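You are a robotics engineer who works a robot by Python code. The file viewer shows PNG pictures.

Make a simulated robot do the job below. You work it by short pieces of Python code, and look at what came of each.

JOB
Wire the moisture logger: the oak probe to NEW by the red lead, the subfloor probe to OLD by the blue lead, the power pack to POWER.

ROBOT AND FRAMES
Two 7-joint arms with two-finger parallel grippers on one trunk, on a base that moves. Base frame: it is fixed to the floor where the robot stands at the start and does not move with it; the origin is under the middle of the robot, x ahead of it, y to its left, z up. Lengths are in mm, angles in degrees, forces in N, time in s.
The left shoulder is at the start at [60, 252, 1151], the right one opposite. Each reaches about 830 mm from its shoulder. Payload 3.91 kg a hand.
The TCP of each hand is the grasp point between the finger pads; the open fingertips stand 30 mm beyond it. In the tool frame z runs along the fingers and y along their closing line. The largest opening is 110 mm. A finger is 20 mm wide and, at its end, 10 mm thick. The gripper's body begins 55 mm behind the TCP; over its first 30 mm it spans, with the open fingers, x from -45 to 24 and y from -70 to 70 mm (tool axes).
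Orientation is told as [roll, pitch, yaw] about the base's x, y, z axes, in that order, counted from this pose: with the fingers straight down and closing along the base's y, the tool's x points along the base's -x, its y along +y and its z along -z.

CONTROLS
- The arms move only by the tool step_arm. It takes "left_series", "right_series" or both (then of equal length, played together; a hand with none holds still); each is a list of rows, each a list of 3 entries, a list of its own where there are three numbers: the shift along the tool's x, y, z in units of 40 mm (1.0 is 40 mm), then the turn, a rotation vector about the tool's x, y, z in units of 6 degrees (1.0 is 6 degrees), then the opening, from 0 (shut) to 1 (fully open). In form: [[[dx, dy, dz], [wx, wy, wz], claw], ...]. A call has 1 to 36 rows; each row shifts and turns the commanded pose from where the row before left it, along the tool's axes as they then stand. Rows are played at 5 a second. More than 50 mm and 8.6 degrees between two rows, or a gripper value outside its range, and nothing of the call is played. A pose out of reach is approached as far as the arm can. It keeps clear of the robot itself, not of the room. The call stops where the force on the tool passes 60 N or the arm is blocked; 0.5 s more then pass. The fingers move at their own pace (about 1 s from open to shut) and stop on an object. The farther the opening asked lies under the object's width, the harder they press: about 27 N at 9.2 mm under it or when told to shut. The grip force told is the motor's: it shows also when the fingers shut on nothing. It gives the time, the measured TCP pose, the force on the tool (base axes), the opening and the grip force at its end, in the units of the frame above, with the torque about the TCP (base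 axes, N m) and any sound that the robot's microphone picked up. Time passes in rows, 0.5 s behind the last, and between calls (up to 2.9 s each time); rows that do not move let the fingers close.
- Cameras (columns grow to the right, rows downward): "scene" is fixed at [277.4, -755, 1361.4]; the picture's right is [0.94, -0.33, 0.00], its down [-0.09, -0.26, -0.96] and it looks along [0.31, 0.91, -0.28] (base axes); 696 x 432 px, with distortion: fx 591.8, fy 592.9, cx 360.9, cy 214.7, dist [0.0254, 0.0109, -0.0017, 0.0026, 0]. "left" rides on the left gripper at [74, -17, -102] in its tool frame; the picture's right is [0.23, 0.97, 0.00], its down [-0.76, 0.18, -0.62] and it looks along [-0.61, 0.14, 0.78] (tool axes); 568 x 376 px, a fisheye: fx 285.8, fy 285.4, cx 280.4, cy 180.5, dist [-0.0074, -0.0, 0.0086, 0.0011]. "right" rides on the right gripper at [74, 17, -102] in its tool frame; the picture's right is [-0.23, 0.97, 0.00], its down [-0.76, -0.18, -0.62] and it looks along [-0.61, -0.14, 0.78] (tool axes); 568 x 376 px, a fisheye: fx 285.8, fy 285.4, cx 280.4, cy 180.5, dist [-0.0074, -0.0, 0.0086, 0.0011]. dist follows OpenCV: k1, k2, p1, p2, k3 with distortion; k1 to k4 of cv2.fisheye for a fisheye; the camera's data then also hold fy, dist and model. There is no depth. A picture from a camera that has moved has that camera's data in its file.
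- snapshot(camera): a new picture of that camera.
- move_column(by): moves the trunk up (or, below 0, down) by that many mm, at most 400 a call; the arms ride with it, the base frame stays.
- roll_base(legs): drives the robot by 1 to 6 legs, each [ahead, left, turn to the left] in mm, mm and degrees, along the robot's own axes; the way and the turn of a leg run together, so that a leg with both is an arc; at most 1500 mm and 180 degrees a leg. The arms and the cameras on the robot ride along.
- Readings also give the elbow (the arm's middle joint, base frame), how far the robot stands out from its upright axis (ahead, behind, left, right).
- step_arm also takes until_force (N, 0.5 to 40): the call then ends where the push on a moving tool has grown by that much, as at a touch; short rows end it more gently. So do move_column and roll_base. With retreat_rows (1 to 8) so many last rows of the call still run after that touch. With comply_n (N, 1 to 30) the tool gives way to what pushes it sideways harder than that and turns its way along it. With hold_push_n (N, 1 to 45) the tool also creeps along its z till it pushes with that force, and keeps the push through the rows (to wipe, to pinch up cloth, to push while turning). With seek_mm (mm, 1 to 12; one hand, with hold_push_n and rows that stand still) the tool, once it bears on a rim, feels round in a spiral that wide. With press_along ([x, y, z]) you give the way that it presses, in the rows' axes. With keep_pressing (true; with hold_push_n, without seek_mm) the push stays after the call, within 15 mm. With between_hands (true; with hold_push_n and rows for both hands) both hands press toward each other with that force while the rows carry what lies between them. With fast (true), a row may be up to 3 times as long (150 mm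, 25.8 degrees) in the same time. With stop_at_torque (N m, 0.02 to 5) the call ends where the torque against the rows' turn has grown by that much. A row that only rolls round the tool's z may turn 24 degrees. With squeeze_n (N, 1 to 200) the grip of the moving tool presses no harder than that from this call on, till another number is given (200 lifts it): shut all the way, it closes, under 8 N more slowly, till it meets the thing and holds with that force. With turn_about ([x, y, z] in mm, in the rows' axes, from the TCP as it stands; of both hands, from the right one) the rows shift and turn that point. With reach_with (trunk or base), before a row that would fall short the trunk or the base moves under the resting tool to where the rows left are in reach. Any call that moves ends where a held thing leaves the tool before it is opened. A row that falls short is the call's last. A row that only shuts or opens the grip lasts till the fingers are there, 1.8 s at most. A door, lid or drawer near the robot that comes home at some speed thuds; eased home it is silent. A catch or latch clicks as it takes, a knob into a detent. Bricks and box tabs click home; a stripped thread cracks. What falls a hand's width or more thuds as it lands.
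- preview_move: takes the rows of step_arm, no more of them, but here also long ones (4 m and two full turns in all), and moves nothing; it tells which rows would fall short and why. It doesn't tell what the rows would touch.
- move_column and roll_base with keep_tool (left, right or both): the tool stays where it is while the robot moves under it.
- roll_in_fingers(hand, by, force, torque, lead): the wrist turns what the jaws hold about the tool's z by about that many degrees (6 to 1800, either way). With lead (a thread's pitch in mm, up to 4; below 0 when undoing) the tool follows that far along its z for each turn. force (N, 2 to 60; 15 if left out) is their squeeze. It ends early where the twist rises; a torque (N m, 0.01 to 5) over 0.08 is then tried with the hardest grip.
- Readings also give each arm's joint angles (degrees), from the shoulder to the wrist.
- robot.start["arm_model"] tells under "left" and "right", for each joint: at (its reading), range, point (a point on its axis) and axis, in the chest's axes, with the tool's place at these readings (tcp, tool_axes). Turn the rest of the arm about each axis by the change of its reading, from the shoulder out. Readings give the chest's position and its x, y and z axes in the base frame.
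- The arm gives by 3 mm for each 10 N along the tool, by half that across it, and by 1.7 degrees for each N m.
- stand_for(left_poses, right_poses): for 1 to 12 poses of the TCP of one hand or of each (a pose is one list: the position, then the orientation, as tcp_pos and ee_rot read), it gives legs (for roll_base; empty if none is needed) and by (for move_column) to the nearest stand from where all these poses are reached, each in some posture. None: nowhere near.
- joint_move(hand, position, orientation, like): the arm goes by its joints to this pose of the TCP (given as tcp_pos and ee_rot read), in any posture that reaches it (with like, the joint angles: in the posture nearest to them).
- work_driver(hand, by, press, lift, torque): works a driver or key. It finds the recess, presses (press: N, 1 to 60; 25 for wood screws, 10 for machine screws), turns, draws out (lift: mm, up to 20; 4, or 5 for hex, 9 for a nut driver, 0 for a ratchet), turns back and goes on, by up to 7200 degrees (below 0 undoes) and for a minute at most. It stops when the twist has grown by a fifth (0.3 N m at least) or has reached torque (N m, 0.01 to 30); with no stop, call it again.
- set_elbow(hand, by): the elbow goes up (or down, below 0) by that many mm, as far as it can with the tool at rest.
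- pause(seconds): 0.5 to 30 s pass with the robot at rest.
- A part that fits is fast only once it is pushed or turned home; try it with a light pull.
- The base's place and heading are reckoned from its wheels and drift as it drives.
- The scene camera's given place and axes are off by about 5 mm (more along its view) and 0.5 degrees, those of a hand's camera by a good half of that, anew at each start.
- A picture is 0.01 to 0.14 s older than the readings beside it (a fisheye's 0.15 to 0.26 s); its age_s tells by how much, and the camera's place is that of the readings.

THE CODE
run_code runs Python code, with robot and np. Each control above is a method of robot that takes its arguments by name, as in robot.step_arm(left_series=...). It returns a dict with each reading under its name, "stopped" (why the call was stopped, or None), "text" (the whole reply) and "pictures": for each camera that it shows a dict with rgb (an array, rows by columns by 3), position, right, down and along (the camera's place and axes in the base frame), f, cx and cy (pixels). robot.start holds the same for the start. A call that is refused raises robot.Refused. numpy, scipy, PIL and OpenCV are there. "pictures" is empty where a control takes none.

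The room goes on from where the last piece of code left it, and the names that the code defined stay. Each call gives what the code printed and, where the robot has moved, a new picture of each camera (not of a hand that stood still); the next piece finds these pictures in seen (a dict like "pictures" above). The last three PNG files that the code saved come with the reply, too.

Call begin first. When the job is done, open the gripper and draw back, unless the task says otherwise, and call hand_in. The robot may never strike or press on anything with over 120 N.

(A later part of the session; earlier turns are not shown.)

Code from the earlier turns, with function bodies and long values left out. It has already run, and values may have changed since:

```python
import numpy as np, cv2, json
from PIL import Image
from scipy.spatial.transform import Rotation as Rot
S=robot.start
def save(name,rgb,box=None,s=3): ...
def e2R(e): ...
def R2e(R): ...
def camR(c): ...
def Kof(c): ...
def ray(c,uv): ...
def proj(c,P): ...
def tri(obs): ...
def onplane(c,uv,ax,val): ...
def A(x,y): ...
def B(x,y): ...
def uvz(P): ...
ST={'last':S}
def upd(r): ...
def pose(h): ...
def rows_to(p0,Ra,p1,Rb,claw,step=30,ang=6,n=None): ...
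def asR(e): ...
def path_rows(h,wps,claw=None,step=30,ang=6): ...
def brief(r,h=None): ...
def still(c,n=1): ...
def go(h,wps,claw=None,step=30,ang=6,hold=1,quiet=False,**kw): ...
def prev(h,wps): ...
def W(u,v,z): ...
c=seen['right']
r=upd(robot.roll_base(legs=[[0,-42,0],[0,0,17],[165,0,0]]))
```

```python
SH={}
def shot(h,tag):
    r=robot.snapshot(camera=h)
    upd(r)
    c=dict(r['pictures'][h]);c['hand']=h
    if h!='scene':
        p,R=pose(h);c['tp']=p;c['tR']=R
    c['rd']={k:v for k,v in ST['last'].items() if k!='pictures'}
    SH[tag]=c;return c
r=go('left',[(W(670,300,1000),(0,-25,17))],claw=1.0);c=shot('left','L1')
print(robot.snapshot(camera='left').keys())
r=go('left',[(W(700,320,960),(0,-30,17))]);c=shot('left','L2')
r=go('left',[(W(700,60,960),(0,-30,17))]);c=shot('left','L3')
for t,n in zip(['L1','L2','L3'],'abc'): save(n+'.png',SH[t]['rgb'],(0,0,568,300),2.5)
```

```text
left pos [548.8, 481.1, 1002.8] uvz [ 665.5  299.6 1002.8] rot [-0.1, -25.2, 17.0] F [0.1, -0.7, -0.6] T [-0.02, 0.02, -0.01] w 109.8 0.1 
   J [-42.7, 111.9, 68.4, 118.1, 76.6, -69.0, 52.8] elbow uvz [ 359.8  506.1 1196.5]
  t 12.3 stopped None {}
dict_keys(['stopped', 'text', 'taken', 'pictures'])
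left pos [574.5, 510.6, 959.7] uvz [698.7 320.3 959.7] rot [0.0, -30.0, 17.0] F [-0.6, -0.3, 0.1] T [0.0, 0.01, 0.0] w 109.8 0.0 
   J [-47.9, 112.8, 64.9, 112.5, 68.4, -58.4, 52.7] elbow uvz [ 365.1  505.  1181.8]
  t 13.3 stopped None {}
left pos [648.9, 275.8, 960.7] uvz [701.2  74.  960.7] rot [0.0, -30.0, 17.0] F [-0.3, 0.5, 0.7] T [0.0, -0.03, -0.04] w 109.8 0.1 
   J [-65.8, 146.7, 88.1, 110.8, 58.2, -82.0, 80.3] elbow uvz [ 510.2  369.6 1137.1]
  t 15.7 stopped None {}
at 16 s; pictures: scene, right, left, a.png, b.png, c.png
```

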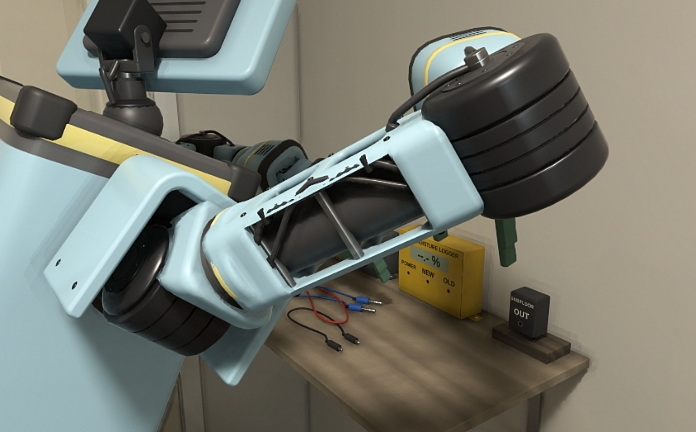

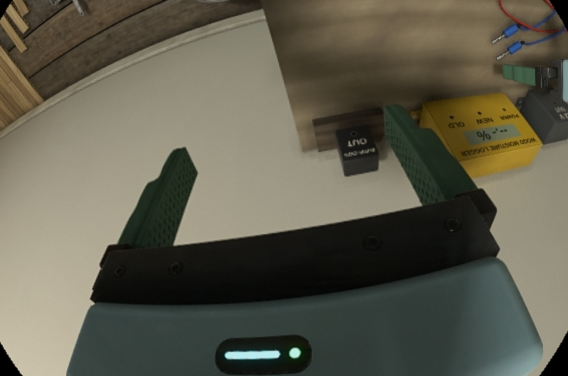

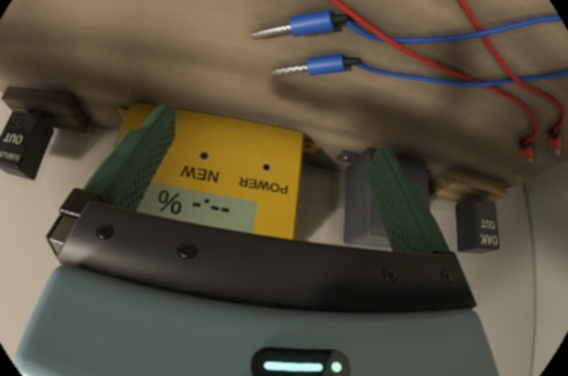

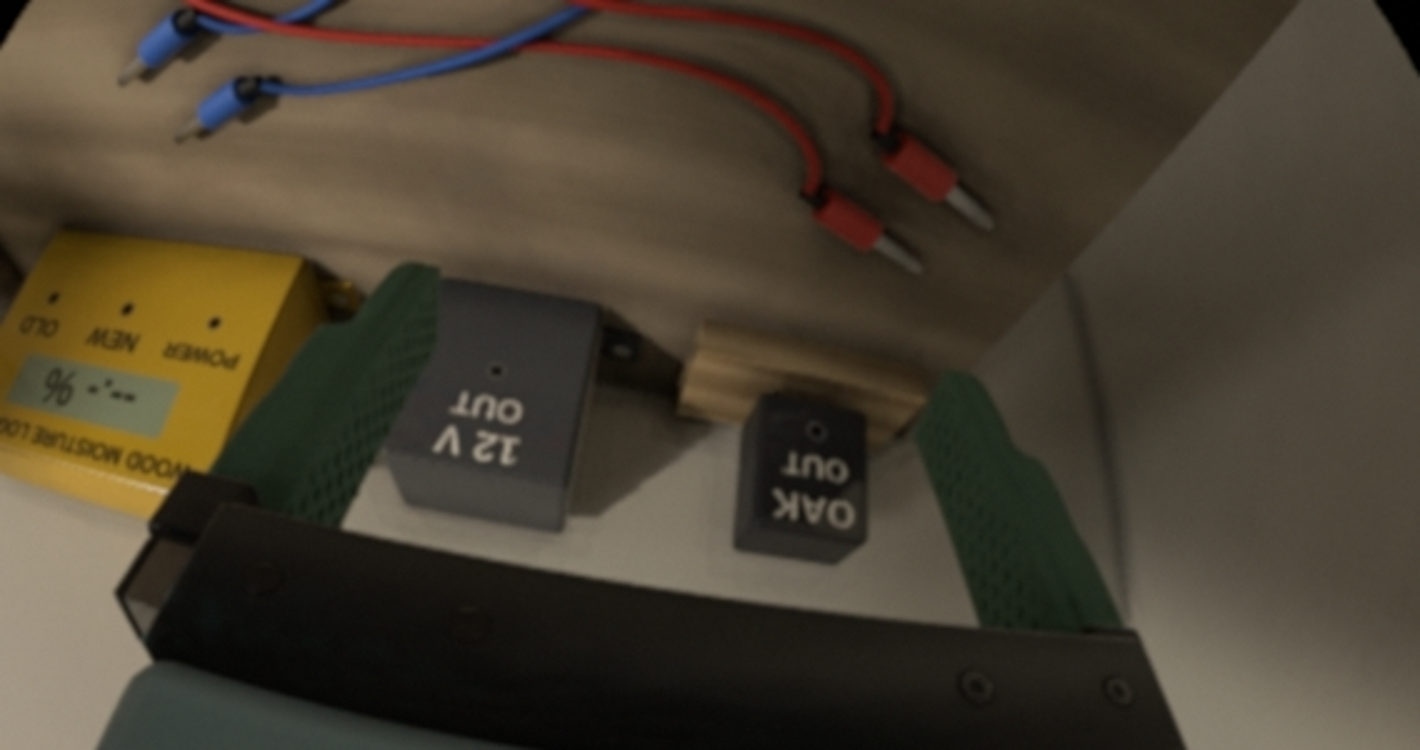

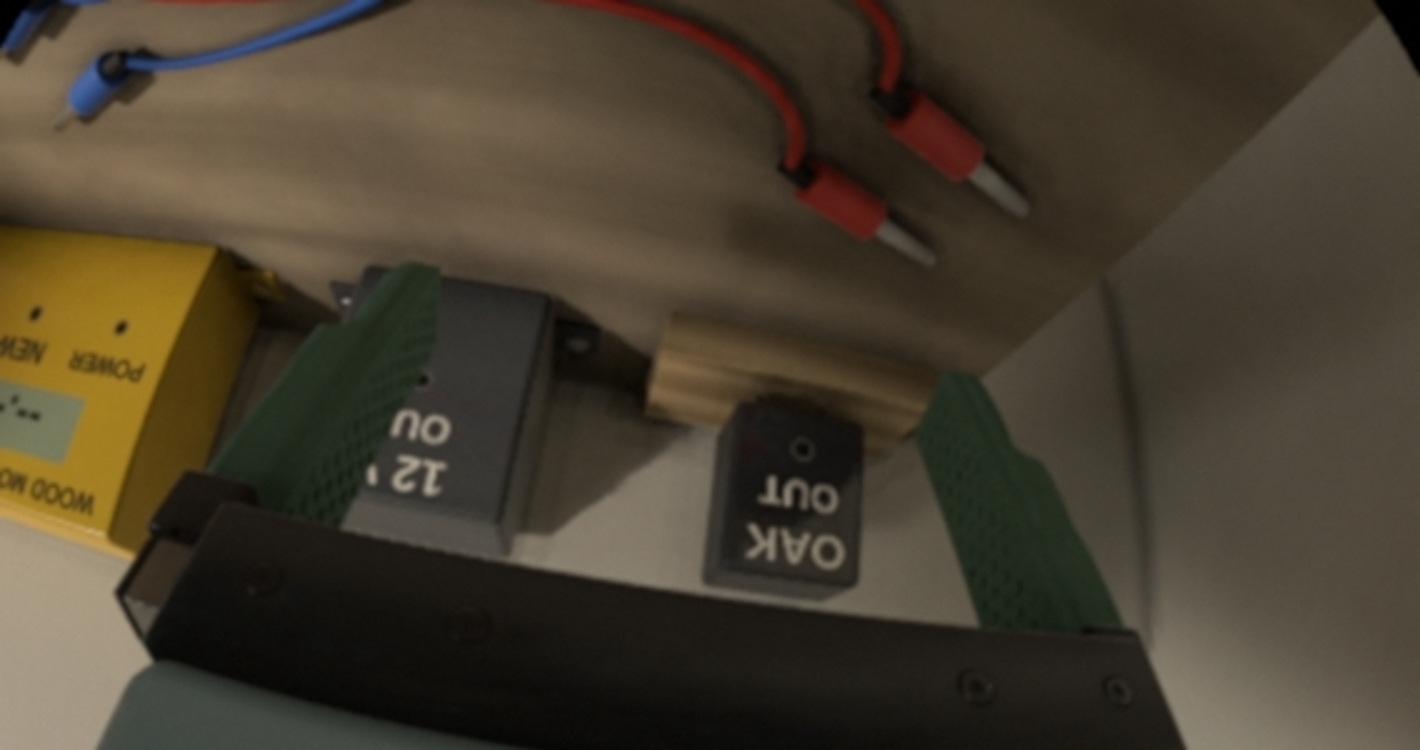

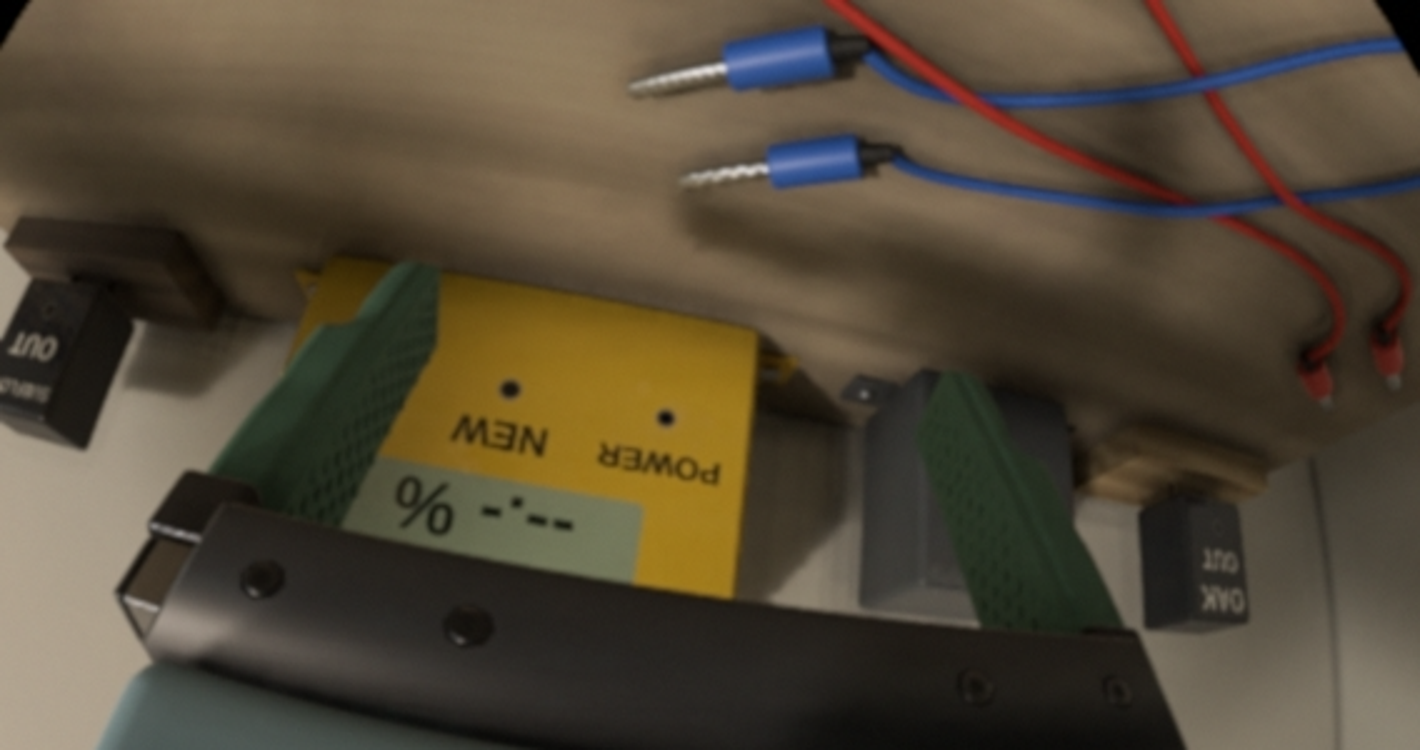

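```python
from scipy.optimize import least_squares
AM=S['arm_model']
def fk(h,q,chest=None):
    m=AM[h];R=np.eye(3);t=np.zeros(3);pts=[]
    for i in range(7):
        p=np.array(m['point'][i]);a=np.array(m['axis'][i]);a=a/np.linalg.norm(a)
        pts.append(R@p+t)
        Ri=Rot.from_rotvec(a*np.radians(q[i]-m['at'][i])).as_matrix()
        t=R@(p-Ri@p)+t;R=R@Ri
    tcp=R@np.array(m['tcp'])+t;Rt=R@np.array(m['tool_axes']).T
    r=ST['last'];cp=np.array(r['chest position']);cR=np.array(r['chest axes']).T
    if chest is not None: cp,cR=chest
    return cp+cR@tcp,cR@Rt,[cp+cR@x for x in pts]
for h in ['left','right']:
    p,R,pts=fk(h,ST['last'][h+'_joint angles']);print(p,R2e(R),pts[3],pose(h)[0],ST['last'][h+'_elbow'])
print(ST['last']['chest axes'])
def ik(h,p,e,q0,elbow_z=None,wq=0.0):
    Rt=asR(e);rg=np.array(AM[h]['range'])
    def f(q):
        a,R,pts=fk(h,q)
        res=list(a-p)+list(200*Rot.from_matrix(Rt.T@R).as_rotvec())+list(wq*(q-q0))
        if elbow_z is not None: res.append(0.1*(pts[3][2]-elbow_z))
        return res
    s=least_squares(f,np.clip(q0,rg[:,0]+1,rg[:,1]-1),bounds=(rg[:,0],rg[:,1]))
    a,R,pts=fk(h,s.x);mg=np.min(np.minimum(s.x-rg[:,0],rg[:,1]-s.x))
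    return s.x,np.linalg.norm(a-p)+200*np.linalg.norm(Rot.from_matrix(Rt.T@R).as_rotvec()),mg,uvz(pts[3])
for nm,p,e in [('oak',W(790,385,925),(0,-25,17)),('pp',W(780,230,925),(0,-25,17)),('NEW',W(790,10,925),(0,-25,17)),('OLD',W(790,-35,925),(0,-25,17)),('red',W(700,370,885),(0,-25,85)),('blue',W(700,80,885),(0,-25,-40)),('black',W(580,-20,885),(0,-25,-60))]:
    for q0 in ([-40,115,65,110,70,-60,55],[70,50,-60,80,70,-60,55]):
        for ez in (1250,1150,1050):
            q,err,mg,el=ik('left',p,e,np.array(q0,float),ez,0.002)
            if err<3: print(nm,ez,q,'mg %.0f'%mg,el)
```

```text
[648.7 275.9 961. ] [ -0.  -30.   17.1] [ 381.   500.6 1138.2] [648.9 275.8 960.7] [379.9, 502.6, 1137.1]
[ 665.3 -103.2 1131. ] [  0.4 -15.1  16.6] [ 514.6 -409.3 1308.8] [ 663.8 -103.8 1129.3] [515.3, -410.8, 1307.3]
[[0.8609, 0.2633, -0.4353], [-0.2924, 0.9563, 0.0], [0.4163, 0.1273, 0.9003]]
oak 1250 [-34.  136.1  27.5  80.9 111.1 -33.5  23.4] mg 11 [ 445.3  430.3 1250. ]
oak 1150 [-61.6 122.4  77.3  80.9  81.8 -57.1  27.1] mg 4 [ 419.3  475.1 1150. ]
oak 1050 [-66.  122.   83.9  80.9  79.2 -59.6  26.6] mg 0 [ 417.7  476.1 1137.9]
oak 1250 [ 143.8   46.6 -147.    80.9  105.9  -36.7   25.3] mg 0 [ 440.6  440.1 1238.1]
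oak 1150 [ 118.4   57.6 -102.7   80.9   81.8  -57.1   27.1] mg 44 [ 419.3  475.1 1150. ]
oak 1050 [ 84.5  52.7 -49.5  80.9  60.8 -77.3  19.8] mg 38 [ 414.2  460.6 1050. ]
pp 1250 [-38.5 144.8  41.1  92.4  88.1 -41.5  57.8] mg 2 [ 481.2  385.6 1250. ]
pp 1150 [-62.3 134.1  78.7  92.4  71.  -63.6  52.7] mg 4 [ 469.1  428.2 1150. ]
pp 1050 [-66.  133.7  84.1  92.4  68.9 -66.2  51.6] mg 0 [ 467.6  429.6 1136.4]
pp 1250 [ 141.5   35.2 -138.9   92.4   88.1  -41.5   57.8] mg 8 [ 481.2  385.6 1250. ]
pp 1150 [ 117.7   45.9 -101.3   92.4   71.   -63.6   52.7] mg 46 [ 469.1  428.2 1150. ]
pp 1050 [ 90.9  43.  -62.1  92.4  55.2 -82.2  42.9] mg 33 [ 459.1  417.4 1050. ]
NEW 1250 [ 137.3    4.2 -134.5   78.2   96.7  -45.6   72.7] mg 13 [ 534.3  212.9 1250. ]
NEW 1150 [ 117.3   14.7 -101.1   78.2   69.9  -69.5   69.4] mg 38 [ 545.6  266.  1150. ]
NEW 1050 [ 96.9  13.1 -69.7  78.2  46.9 -87.8  58. ] mg 27 [ 532.2  258.  1050. ]
OLD 1250 [ 137.7   -4.2 -137.4   72.   104.3  -44.5   71.6] mg 10 [ 531.2  165.1 1250. ]
OLD 1150 [ 117.3    7.5 -101.6   72.    71.1  -69.8   70.4] mg 30 [ 550.1  223.8 1150. ]
OLD 1050 [ 97.    5.8 -69.1  72.   44.4 -88.3  58.6] mg 27 [ 535.8  215.5 1050. ]
red 1250 [-35.7 139.7  29.1  96.7  83.9 -58.9 121.1] mg 7 [ 459.9  414.  1250. ]
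red 1150 [-60.7 124.9  69.7  96.7  66.2 -81.9 114.7] mg 5 [ 430.2  466.4 1150. ]
red 1050 [-66.  124.1  77.   96.7  63.6 -85.  113.2] mg 0 [ 426.5  469.  1134.1]
red 1250 [ 142.4   42.7 -147.    96.7   81.7  -61.8  120.7] mg 0 [ 456.1  423.3 1239.6]
red 1150 [ 119.3   55.1 -110.3   96.7   66.2  -81.9  114.7] mg 33 [ 430.1  466.4 1150. ]
red 1050 [ 85.7  54.  -63.8  96.7  48.8 -99.5 103.5] mg 15 [ 410.9  463.2 1050. ]
blue 1250 [-49.  147.   53.2 101.2  94.7 -35.2   7.3] mg 0 [ 502.9  370.8 1206.7]
blue 1150 [-61.7 141.7  71.1 101.1  85.4 -47.7   7.3] mg 4 [ 495.1  393.7 1150. ]
blue 1050 [-66.  140.7  76.9 101.1  82.8 -51.5   6.8] mg 0 [ 492.   397.7 1131.9]
blue 1250 [ 139.5   25.8 -140.2  101.1  106.7  -24.4    3.2] mg 7 [ 507.6  337.2 1250. ]
blue 1150 [ 118.3   38.3 -108.9  101.1   85.4  -47.7    7.3] mg 38 [ 495.1  393.7 1150. ]
blue 1050 [ 93.7  39.1 -75.9 101.1  72.2 -68.    2.6] mg 43 [ 475.1  397.1 1050. ]
black 1250 [ 137.9   18.8 -132.2  116.6   85.8  -26.3   18.8] mg 15 [ 522.3  296.1 1250. ]
black 1150 [ 118.1   29.6 -109.1  116.6   77.7  -48.6   13.5] mg 27 [ 519.7  349.6 1150. ]
black 1050 [ 96.2  31.9 -84.4 116.6  70.  -68.2   6.9] mg 27 [ 498.2  360.1 1050. ]
at 16 s; pictures: none, as the robot has not moved
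```

```python
r=go('left',[(W(660,120,1040),(0,-25,17)),(W(590,190,1130),(0,-20,17))])
QT={}
for h,v in [('left',190),('right',-290)]:
    qa=np.array(ST['last'][h+'_joint angles'])
    q,err,mg,el=ik(h,W(590,v,1130),(0,-20,17),np.array([120,50,-90,110,90,-80,55.]),1220,0.002);QT[h]=q
    print(h,qa,q,err,mg,el)
    for s in np.linspace(0,1,7):
        p,R,pts=fk(h,qa+(q-qa)*s);print('  ',uvz(p),uvz(pts[3]),uvz(pts[5]))
```

```text
left pos [508.3, 356.2, 1128.7] uvz [ 590.2  192.  1128.7] rot [0.2, -20.0, 16.8] F [0.8, 0.0, 0.5] T [0.01, 0.0, 0.01] w 109.8 0.0 
   J [-37.3, 124.1, 89.3, 125.5, 96.5, -92.0, 69.5] elbow uvz [ 404.3  466.9 1249.6]
  t 18.1 stopped None {}
left [-37.3 124.1  89.3 125.5  96.5 -92.   69.5] [132.5  54.8 -78.5 125.1  93.9 -98.4  70.4] 6.555030190058422e-05 16.59587717151517 [ 418.7  465.9 1220. ]
   [ 588.7  192.1 1127.7] [ 402.4  469.5 1247.4] [ 524.1  192.1 1306.5]
   [ 577.3  307.8 1152. ] [ 312.  508. 1268.] [ 507.4  276.1 1325.8]
   [ 549.5  381.  1142.3] [ 247.7  534.3 1227.4] [ 482.5  355.8 1318.3]
   [ 545.1  385.  1109.2] [ 242.1  543.6 1161.8] [ 479.2  391.  1287.3]
   [ 567.2  327.8 1092. ] [ 294.3  533.8 1120.7] [ 505.1  363.1 1268.1]
   [ 586.3  246.7 1104.3] [ 369.6  506.4 1139.5] [ 529.3  283.8 1281.8]
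   [ 590.  190. 1130.] [ 418.7  465.9 1220. ] [ 525.1  190.  1308.6]
right [-16.4 127.3  62.2 118.8 107.1 -80.2  60.2] [134.   58.  -80.3 125.2  94.4 -97.4  67.5] 5.56894401372206e-05 17.598756687510303 [ 403.7 -559.6 1220. ]
   [ 605.2 -291.8 1129.6] [ 373.3 -541.8 1307.6] [ 555.7 -293.  1313. ]
   [ 584.5 -409.3 1153.7] [ 283.3 -584.8 1298.6] [ 523.7 -394.5 1333.1]
   [ 555.5 -471.1 1138.9] [ 230.1 -613.9 1243.1] [ 491.8 -468.4 1317.9]
   [ 552.2 -466.9 1107.2] [ 233.2 -625.8 1176. ] [ 488.4 -490.6 1284.6]
   [ 570.5 -412.3 1092.7] [ 285.1 -619.4 1137. ] [ 511.5 -455.7 1268. ]
   [ 586.4 -341.  1104.2] [ 355.1 -596.2 1151.6] [ 531.1 -378.8 1282. ]
   [ 590. -290. 1130.] [ 403.7 -559.6 1220. ] [ 525.  -290.  1308.5]
at 18 s; pictures: scene, left
```

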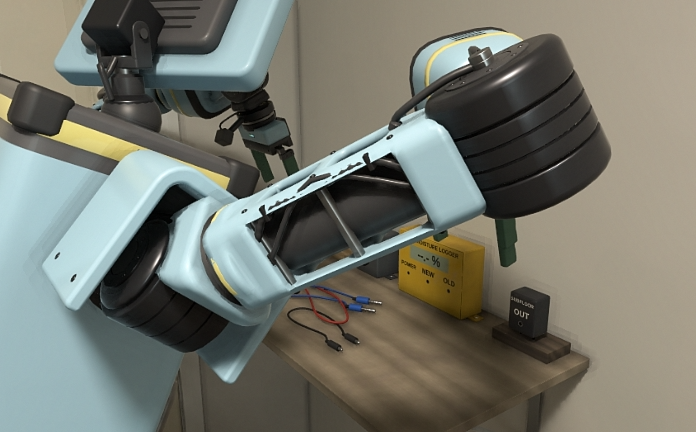

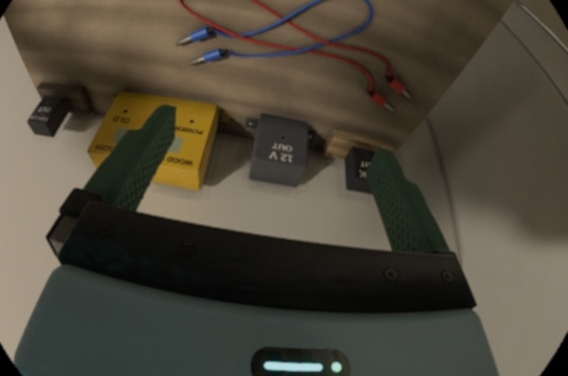

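```python
def fl(a): return [float(x) for x in a]
r=upd(robot.joint_move(hand='right',position=fl(W(590,-290,1130)),orientation=[0,-20,17],like=fl(QT['right'])));brief(r,'right')
r=upd(robot.roll_base(legs=[[0,-100,0]]));print(r['robot x, y, heading'],r['stopped'])
r=upd(robot.joint_move(hand='left',position=fl(W(590,90,1130)),orientation=[0,-20,17],like=fl(QT['left'])));brief(r,'left');print(r['stands out'])
```

```text
right pos [648.8, -104.9, 1130.1] uvz [ 589.8 -290.  1130.1] rot [0.0, -19.8, 16.9] F [0.1, 0.5, 0.3] T [-0.02, 0.02, 0.05] w 110.2 0.1 
   J [128.1, 57.4, -74.6, 125.4, 92.6, -100.1, 67.7] elbow uvz [ 411.1 -558.8 1208.8]
  t 24.5 stopped None {}
[186.0, -96.2, 17.2] None
left pos [537.9, 257.8, 1130.5] uvz [ 589.8   89.3 1130.5] rot [-0.4, -20.1, 17.2] F [0.7, -0.2, -0.5] T [0.01, 0.01, -0.01] w 109.8 0.1 
   J [-48.9, 125.5, 104.1, 125.0, 93.8, -99.7, 70.6] elbow uvz [ 420.9  364.2 1211.9]
  t 33.2 stopped None {}
[458.0, 287.0, 575.0, 585.0]
at 33 s; pictures: scene, right, left
```

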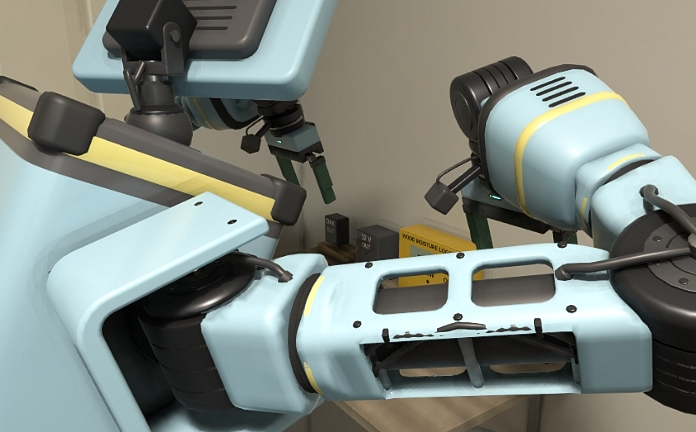

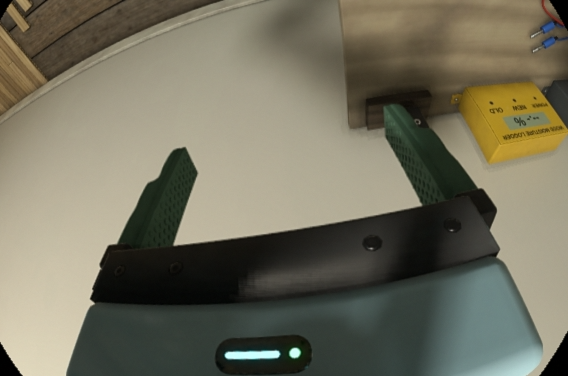

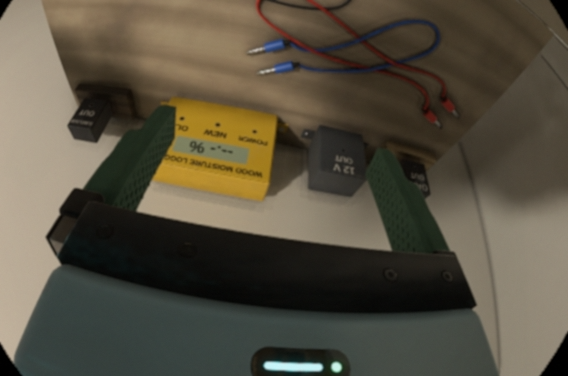

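```python
print(r['text'][-600:])
q,err,mg,el=ik('left',W(600,120,1120),(0,-25,17),np.array([120,50,-90,110,90,-80,55.]),1180,0.002);print(q,err,mg,el)
r=upd(robot.joint_move(hand='left',position=fl(W(600,120,1120)),orientation=[0,-25,17],like=fl(q)));brief(r,'left');print(r['stands out'])
```

```text
8, -99.7, 70.6]
left_elbow: [296.0, 471.3, 1211.9]
right_tcp_pos: [678.2, -199.3, 1130.4]
right_ee_rot: [-0.1, -20.0, 17.1]
right_contact_force: [-0.1, -0.3, 0.8]
right_torque: [0.0, 0.0, 0.01]
right_width: 110.2
right_finger_force: 0.1
right_joint angles: [131.8, 57.5, -76.6, 125.1, 94.1, -99.5, 67.7]
right_elbow: [583.0, -510.5, 1211.8]
trunk travel left (down, up): [-417.0, 97.0]
robot x, y, heading: [186.1, -96.5, 17.2]
stands out: [458.0, 287.0, 575.0, 585.0]
chest position: [230.5, -78.4, 1156.2]
chest axes: [[0.8608, 0.2654, -0.4342], [-0.2946, 0.9556, 0.0001], [0.4149, 0.1279, 0.9008]]
[ 122.1   59.6  -67.8  127.5   86.2 -100.3   65.6] 7.460245348937383e-05 14.713951142521168 [ 404.   383.2 1180. ]
left pos [538.8, 288.9, 1120.9] uvz [ 599.7  118.7 1120.9] rot [-0.3, -25.1, 17.2] F [-0.2, 0.6, -0.2] T [0.03, -0.01, 0.01] w 109.8 0.1 
   J [122.8, 58.9, -66.2, 127.1, 86.9, -101.6, 65.9] elbow uvz [ 406.3  381.9 1173.5]
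  t 40.2 stopped None {}
[469.0, 290.0, 594.0, 585.0]
at 40 s; pictures: scene, left
```

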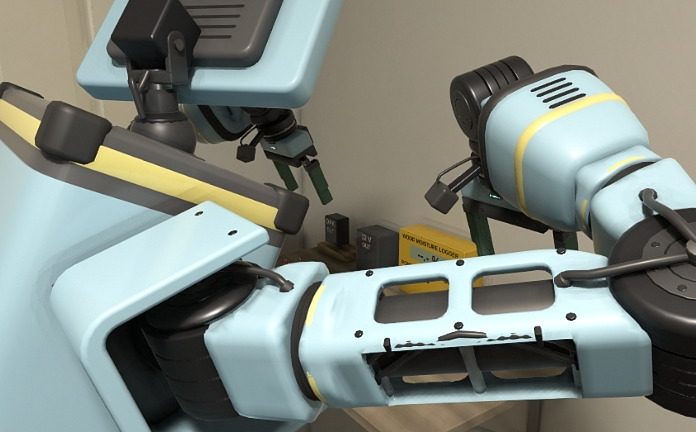

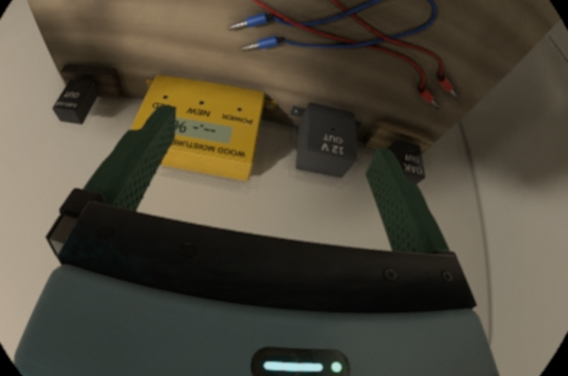

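```python
r=upd(robot.roll_base(legs=[[0,100,0]]));print(r['robot x, y, heading'],r['stopped'],r['stands out'])
SH.clear()
r=go('left',[(W(600,170,1030),(0,0,17))]);c=shot('left','L1')
save('a.png',c['rgb'],(0,0,568,300),2.5)
```

```text
[156.9, 8.4, 16.9] None [469.0, 290.0, 596.0, 583.0]
left pos [525.0, 334.7, 1030.1] uvz [ 599.9  166.6 1030.1] rot [0.1, 0.1, 17.1] F [-0.1, 0.5, -0.1] T [-0.03, -0.04, 0.0] w 109.8 0.1 
   J [112.4, 46.5, -73.5, 114.8, 94.2, -103.9, 68.6] elbow uvz [ 462.   433.3 1144.5]
  t 43.2 stopped None {}
at 43 s; pictures: scene, right, left, a.png
```

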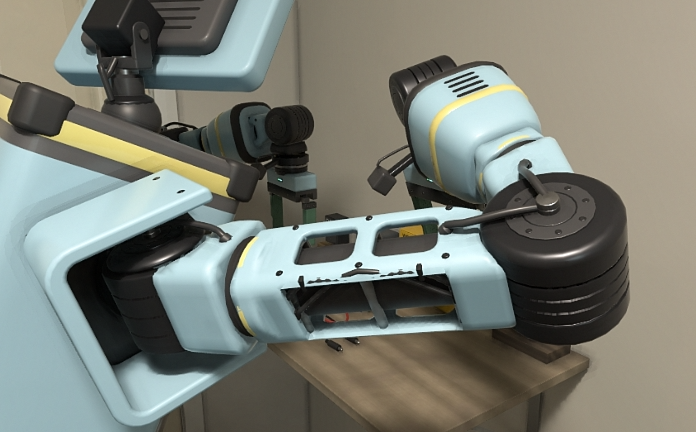

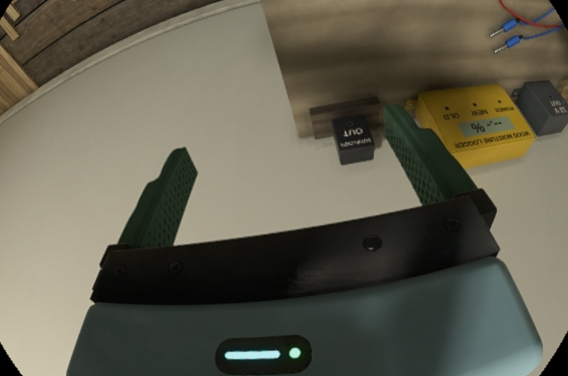

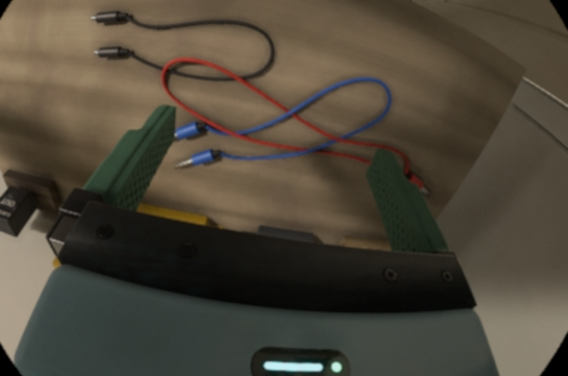

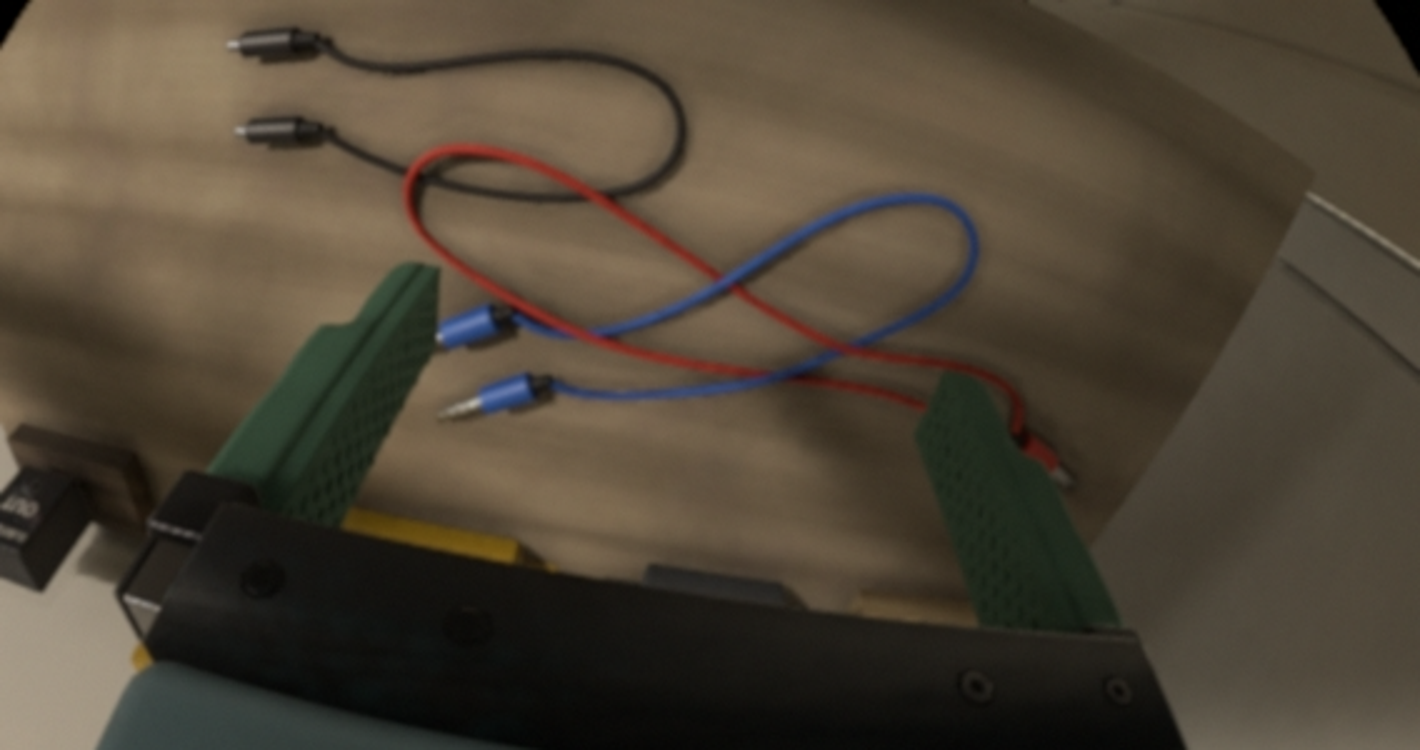

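```python
for t,p,e in [('L2',W(720,370,950),(0,-30,17)),('L3',W(720,300,960),(0,-30,55)),('L4',W(735,225,945),(0,-35,17)),('L5',W(710,240,960),(0,-25,-15)),('L6',W(735,15,945),(0,-35,17)),('L7',W(730,-10,950),(0,-30,-12)),('L8',W(730,40,960),(0,-30,45))]:
    r=go('left',[(p,e)],hold=2);shot('left',t)
def grid(tags,name,box=(0,0,568,260),s=1.4,cols=2):
    ims=[]
    for t in tags:
        im=Image.fromarray(SH[t]['rgb'].astype(np.uint8)).crop(box);ims.append(np.array(im.resize((int(im.width*s),int(im.height*s)),Image.BICUBIC)))
    while len(ims)%cols: ims.append(ims[0]*0)
    Image.fromarray(np.vstack([np.hstack(ims[i:i+cols]) for i in range(0,len(ims),cols)])).save(name)
grid(['L2','L3','L4','L5','L6','L7','L8'],'a.png')
```

```text
left pos [581.8, 565.2, 950.9] uvz [721.6 370.4 950.9] rot [-0.3, -30.2, 16.8] F [-0.5, -0.1, -0.6] T [0.01, 0.0, 0.0] w 109.8 0.1 
   J [100.9, 70.1, -76.8, 103.9, 67.6, -65.0, 36.5] elbow uvz [ 353.9  513.7 1117.3]
  t 45.5 stopped None {}
left pos [601.8, 496.7, 959.4] uvz [720.7 299.  959.4] rot [0.2, -30.0, 55.1] F [0.1, 0.6, 0.0] T [-0.01, -0.05, -0.02] w 109.8 0.0 
   J [103.5, 53.6, -77.8, 106.3, 53.5, -93.6, 87.6] elbow uvz [ 431.3  459.6 1106.5]
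  t 47.3 stopped None {}
left pos [637.6, 429.9, 947.3] uvz [735.4 224.7 947.3] rot [0.2, -35.0, 17.0] F [-0.6, 0.4, 0.4] T [0.0, 0.03, 0.05] w 109.8 0.1 
   J [101.2, 53.7, -79.7, 110.5, 51.6, -72.8, 60.1] elbow uvz [ 427.5  460.8 1097.2]
  t 49.4 stopped None {}
left pos [608.3, 437.8, 957.8] uvz [709.7 240.8 957.8] rot [0.0, -25.1, -15.1] F [0.7, -0.7, -0.4] T [0.0, -0.03, 0.0] w 109.8 0.1 
   J [103.4, 59.3, -77.3, 106.1, 78.5, -69.4, 14.6] elbow uvz [ 404.4  479.  1113.9]
  t 51.1 stopped None {}
left pos [697.8, 230.1, 945.0] uvz [734.6  16.  945. ] rot [-0.1, -34.9, 17.2] F [-0.3, -0.1, -0.1] T [-0.01, -0.03, 0.01] w 109.8 0.0 
   J [103.5, 22.0, -83.0, 100.2, 45.3, -86.1, 77.0] elbow uvz [ 527.4  306.2 1083.8]
  t 53.4 stopped None {}
left pos [702.0, 203.2, 949.7] uvz [730.7 -10.9 949.7] rot [0.3, -30.3, -12.2] F [-0.2, 1.0, 0.0] T [-0.04, 0.04, -0.02] w 109.8 0.0 
   J [105.1, 23.8, -82.1, 97.6, 59.4, -73.1, 45.6] elbow uvz [ 527.4  316.8 1092.2]
  t 54.9 stopped None {}
left pos [685.8, 250.5, 961.1] uvz [729.1  39.  961.1] rot [0.1, -29.8, 45.2] F [-0.5, -0.6, -0.1] T [0.02, -0.02, 0.01] w 109.8 0.2 
   J [105.6, 17.3, -80.8, 93.4, 51.0, -102.2, 97.8] elbow uvz [ 537.7  281.9 1096.6]
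  t 57.6 stopped None {}
at 58 s; pictures: scene, left, a.png
```

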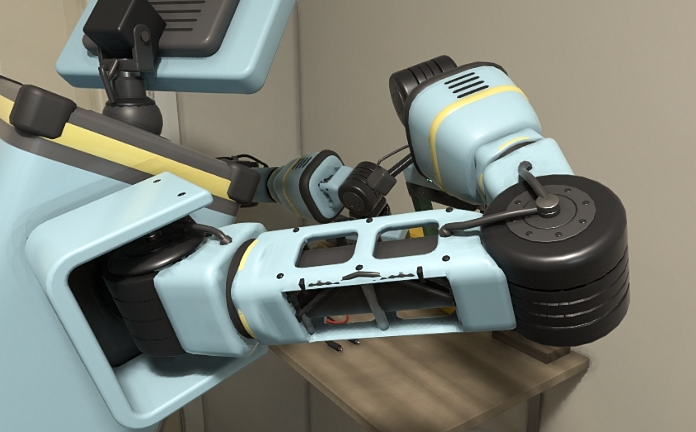

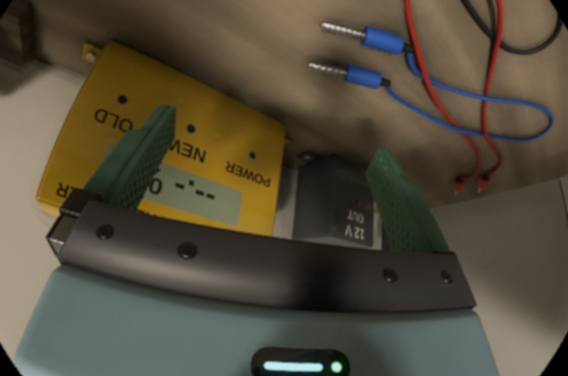

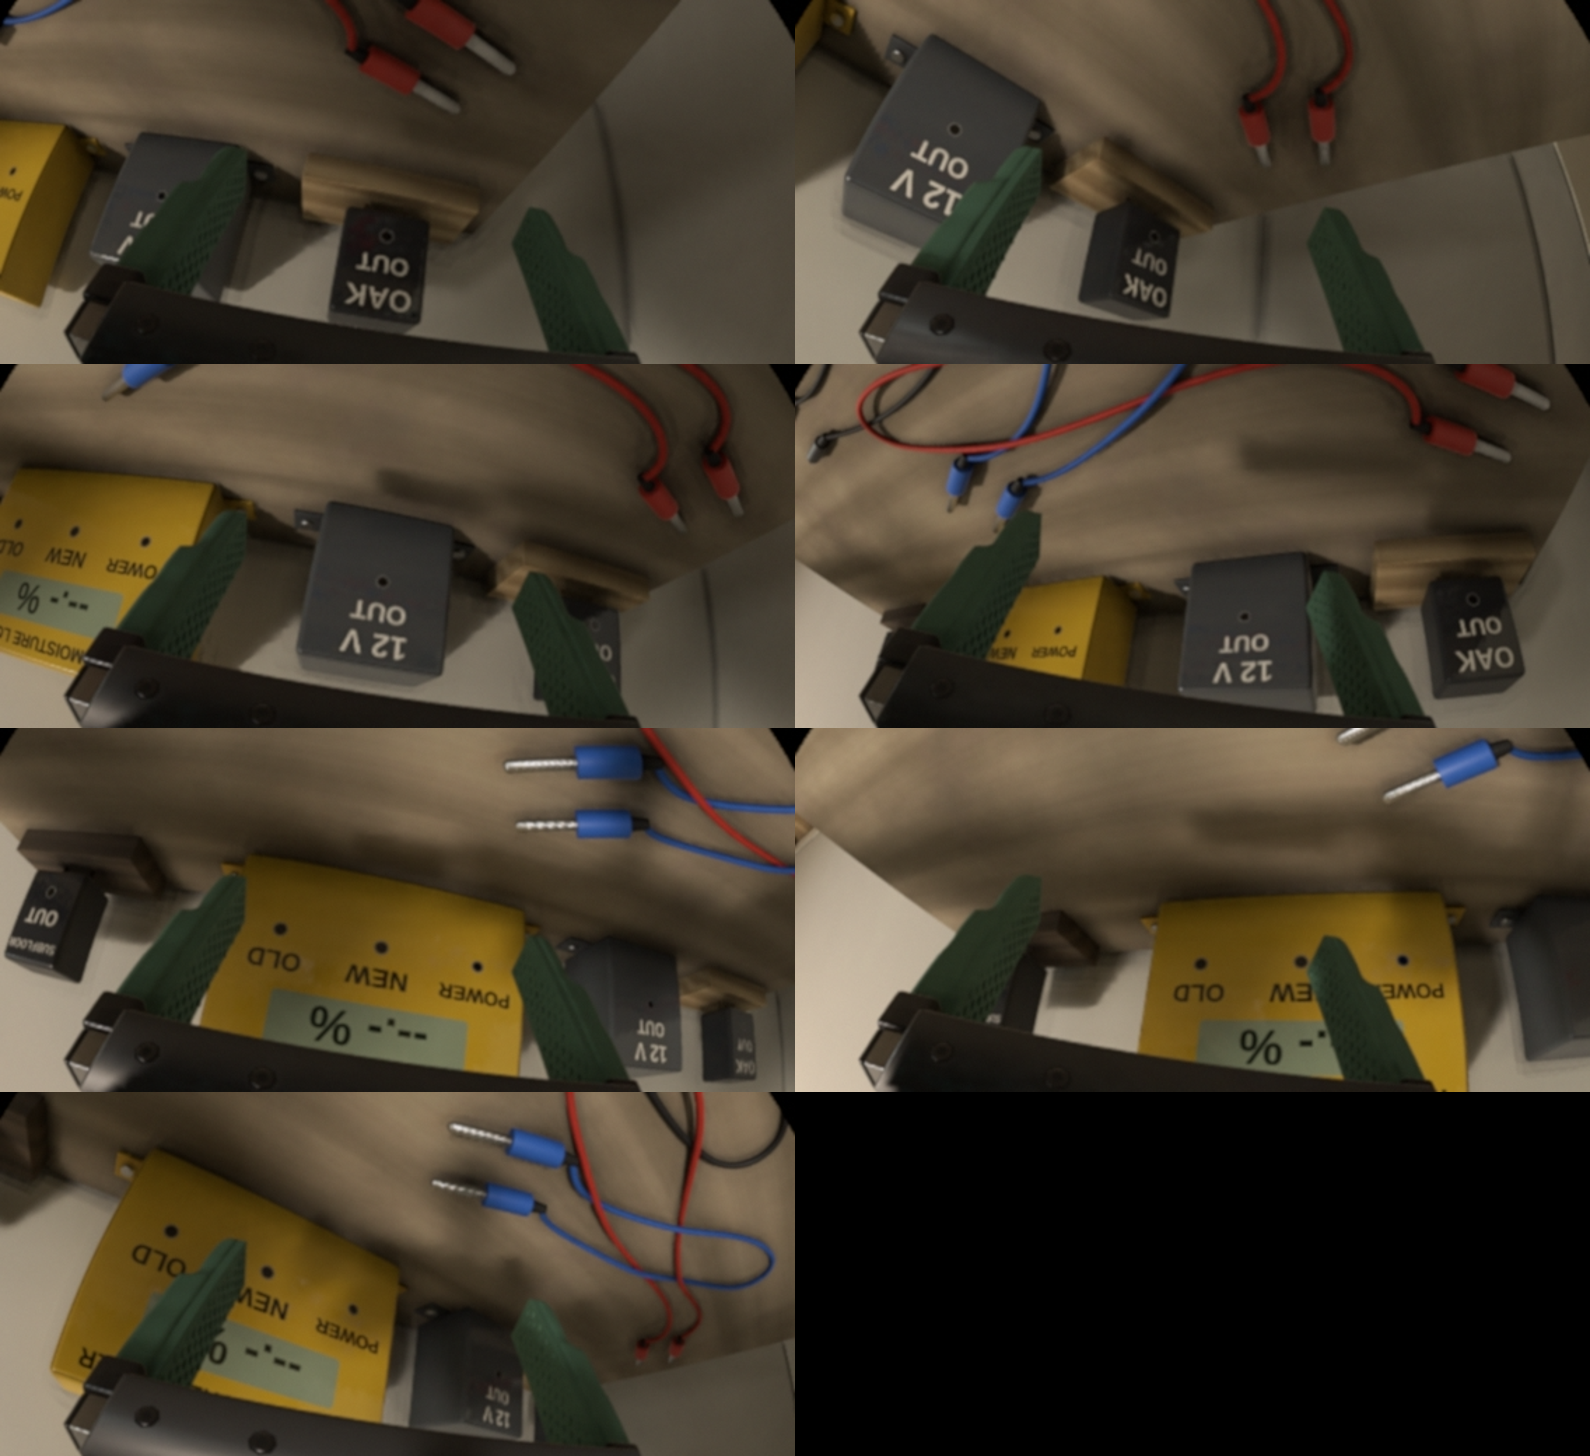

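```python
r=go('left',[(W(700,150,1020),(0,-25,17)),(W(680,380,1050),(0,-25,17))],hold=2);shot('left','L9')
for t,p,e in [('R1',W(680,-230,1020),(0,-25,17)),('R2',W(735,-215,945),(0,-35,17)),('R3',W(720,-170,955),(0,-30,-15)),('R4',W(725,-70,950),(0,-30,50)),('R5',W(735,5,945),(0,-35,17)),('R6',W(700,110,970),(0,-25,50)),('R7',W(600,100,1000),(0,-5,35))]:
    r=go('right',[(p,e)],hold=2);shot('right',t)
grid(['L9','R1','R2','R3','R4','R5','R6','R7'],'a.png')
```

```text
left pos [540.4, 564.4, 1049.4] uvz [ 681.8  381.7 1049.4] rot [0.1, -24.8, 16.6] F [0.1, 0.4, -0.5] T [0.02, -0.01, -0.01] w 109.8 0.1 
   J [107.5, 72.9, -66.8, 106.8, 78.7, -84.3, 32.0] elbow uvz [ 335.5  519.8 1138. ]
  t 60.8 stopped None {}
right pos [716.2, -20.8, 1019.2] uvz [ 678.8 -229.3 1019.2] rot [0.1, -24.9, 16.9] F [-0.7, -0.1, 0.3] T [0.0, 0.0, 0.0] w 110.2 0.1 
   J [120.3, 45.3, -87.1, 115.7, 72.0, -85.8, 70.9] elbow uvz [ 471.5 -508.4 1166.2]
  t 62.6 stopped None {}
right pos [765.2, 8.5, 946.0] uvz [ 734.2 -215.6  946. ] rot [-0.1, -35.1, 17.0] F [0.2, 0.4, 0.6] T [0.02, 0.01, 0.01] w 110.2 0.0 
   J [111.8, 41.1, -92.9, 109.3, 51.5, -74.3, 74.5] elbow uvz [ 487.5 -489.6 1130.4]
  t 64.0 stopped None {}
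right pos [739.2, 48.2, 955.4] uvz [ 721.  -170.   955.4] rot [0.1, -29.7, -14.9] F [-0.5, 0.5, -0.1] T [-0.01, -0.01, 0.0] w 110.2 0.1 
   J [111.3, 25.4, -89.3, 99.6, 57.1, -97.4, 104.4] elbow uvz [ 527.8 -408.3 1126.1]
  t 65.9 stopped None {}
right pos [714.2, 145.2, 950.7] uvz [725.4 -70.  950.7] rot [-0.5, -30.0, 50.1] F [-0.5, 0.4, 0.5] T [-0.02, -0.01, 0.0] w 110.2 0.0 
   J [111.2, 25.0, -90.5, 98.4, 64.5, -66.3, 45.4] elbow uvz [ 530.1 -405.8 1125.3]
  t 68.6 stopped None {}
right pos [701.2, 219.3, 944.1] uvz [734.7   4.7 944.1] rot [0.5, -35.0, 16.9] F [0.0, 0.0, 0.3] T [-0.04, 0.01, -0.03] w 110.2 0.2 
   J [110.1, 5.6, -91.6, 86.3, 49.9, -82.3, 84.1] elbow uvz [ 548.2 -296.5 1118.3]
  t 70.6 stopped None {}
right pos [636.5, 310.6, 969.0] uvz [699.5 110.9 969. ] rot [0.1, -24.8, 50.1] F [0.4, 0.5, 0.1] T [-0.01, 0.05, 0.01] w 110.2 0.0 
   J [111.5, -6.2, -86.1, 72.2, 67.0, -75.6, 47.0] elbow uvz [ 540.9 -227.7 1128. ]
  t 72.3 stopped None {}
right pos [545.4, 270.1, 999.8] uvz [600.5  98.8 999.8] rot [-0.5, -5.4, 34.8] F [-0.5, -0.9, 1.1] T [0.0, 0.0, 0.01] w 110.2 0.0 
   J [115.7, -9.6, -82.4, 77.9, 83.0, -96.0, 69.1] elbow uvz [ 541.1 -208.2 1152.3]
  t 73.9 stopped None {}
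at 74 s; pictures: scene, right, left, a.png
```

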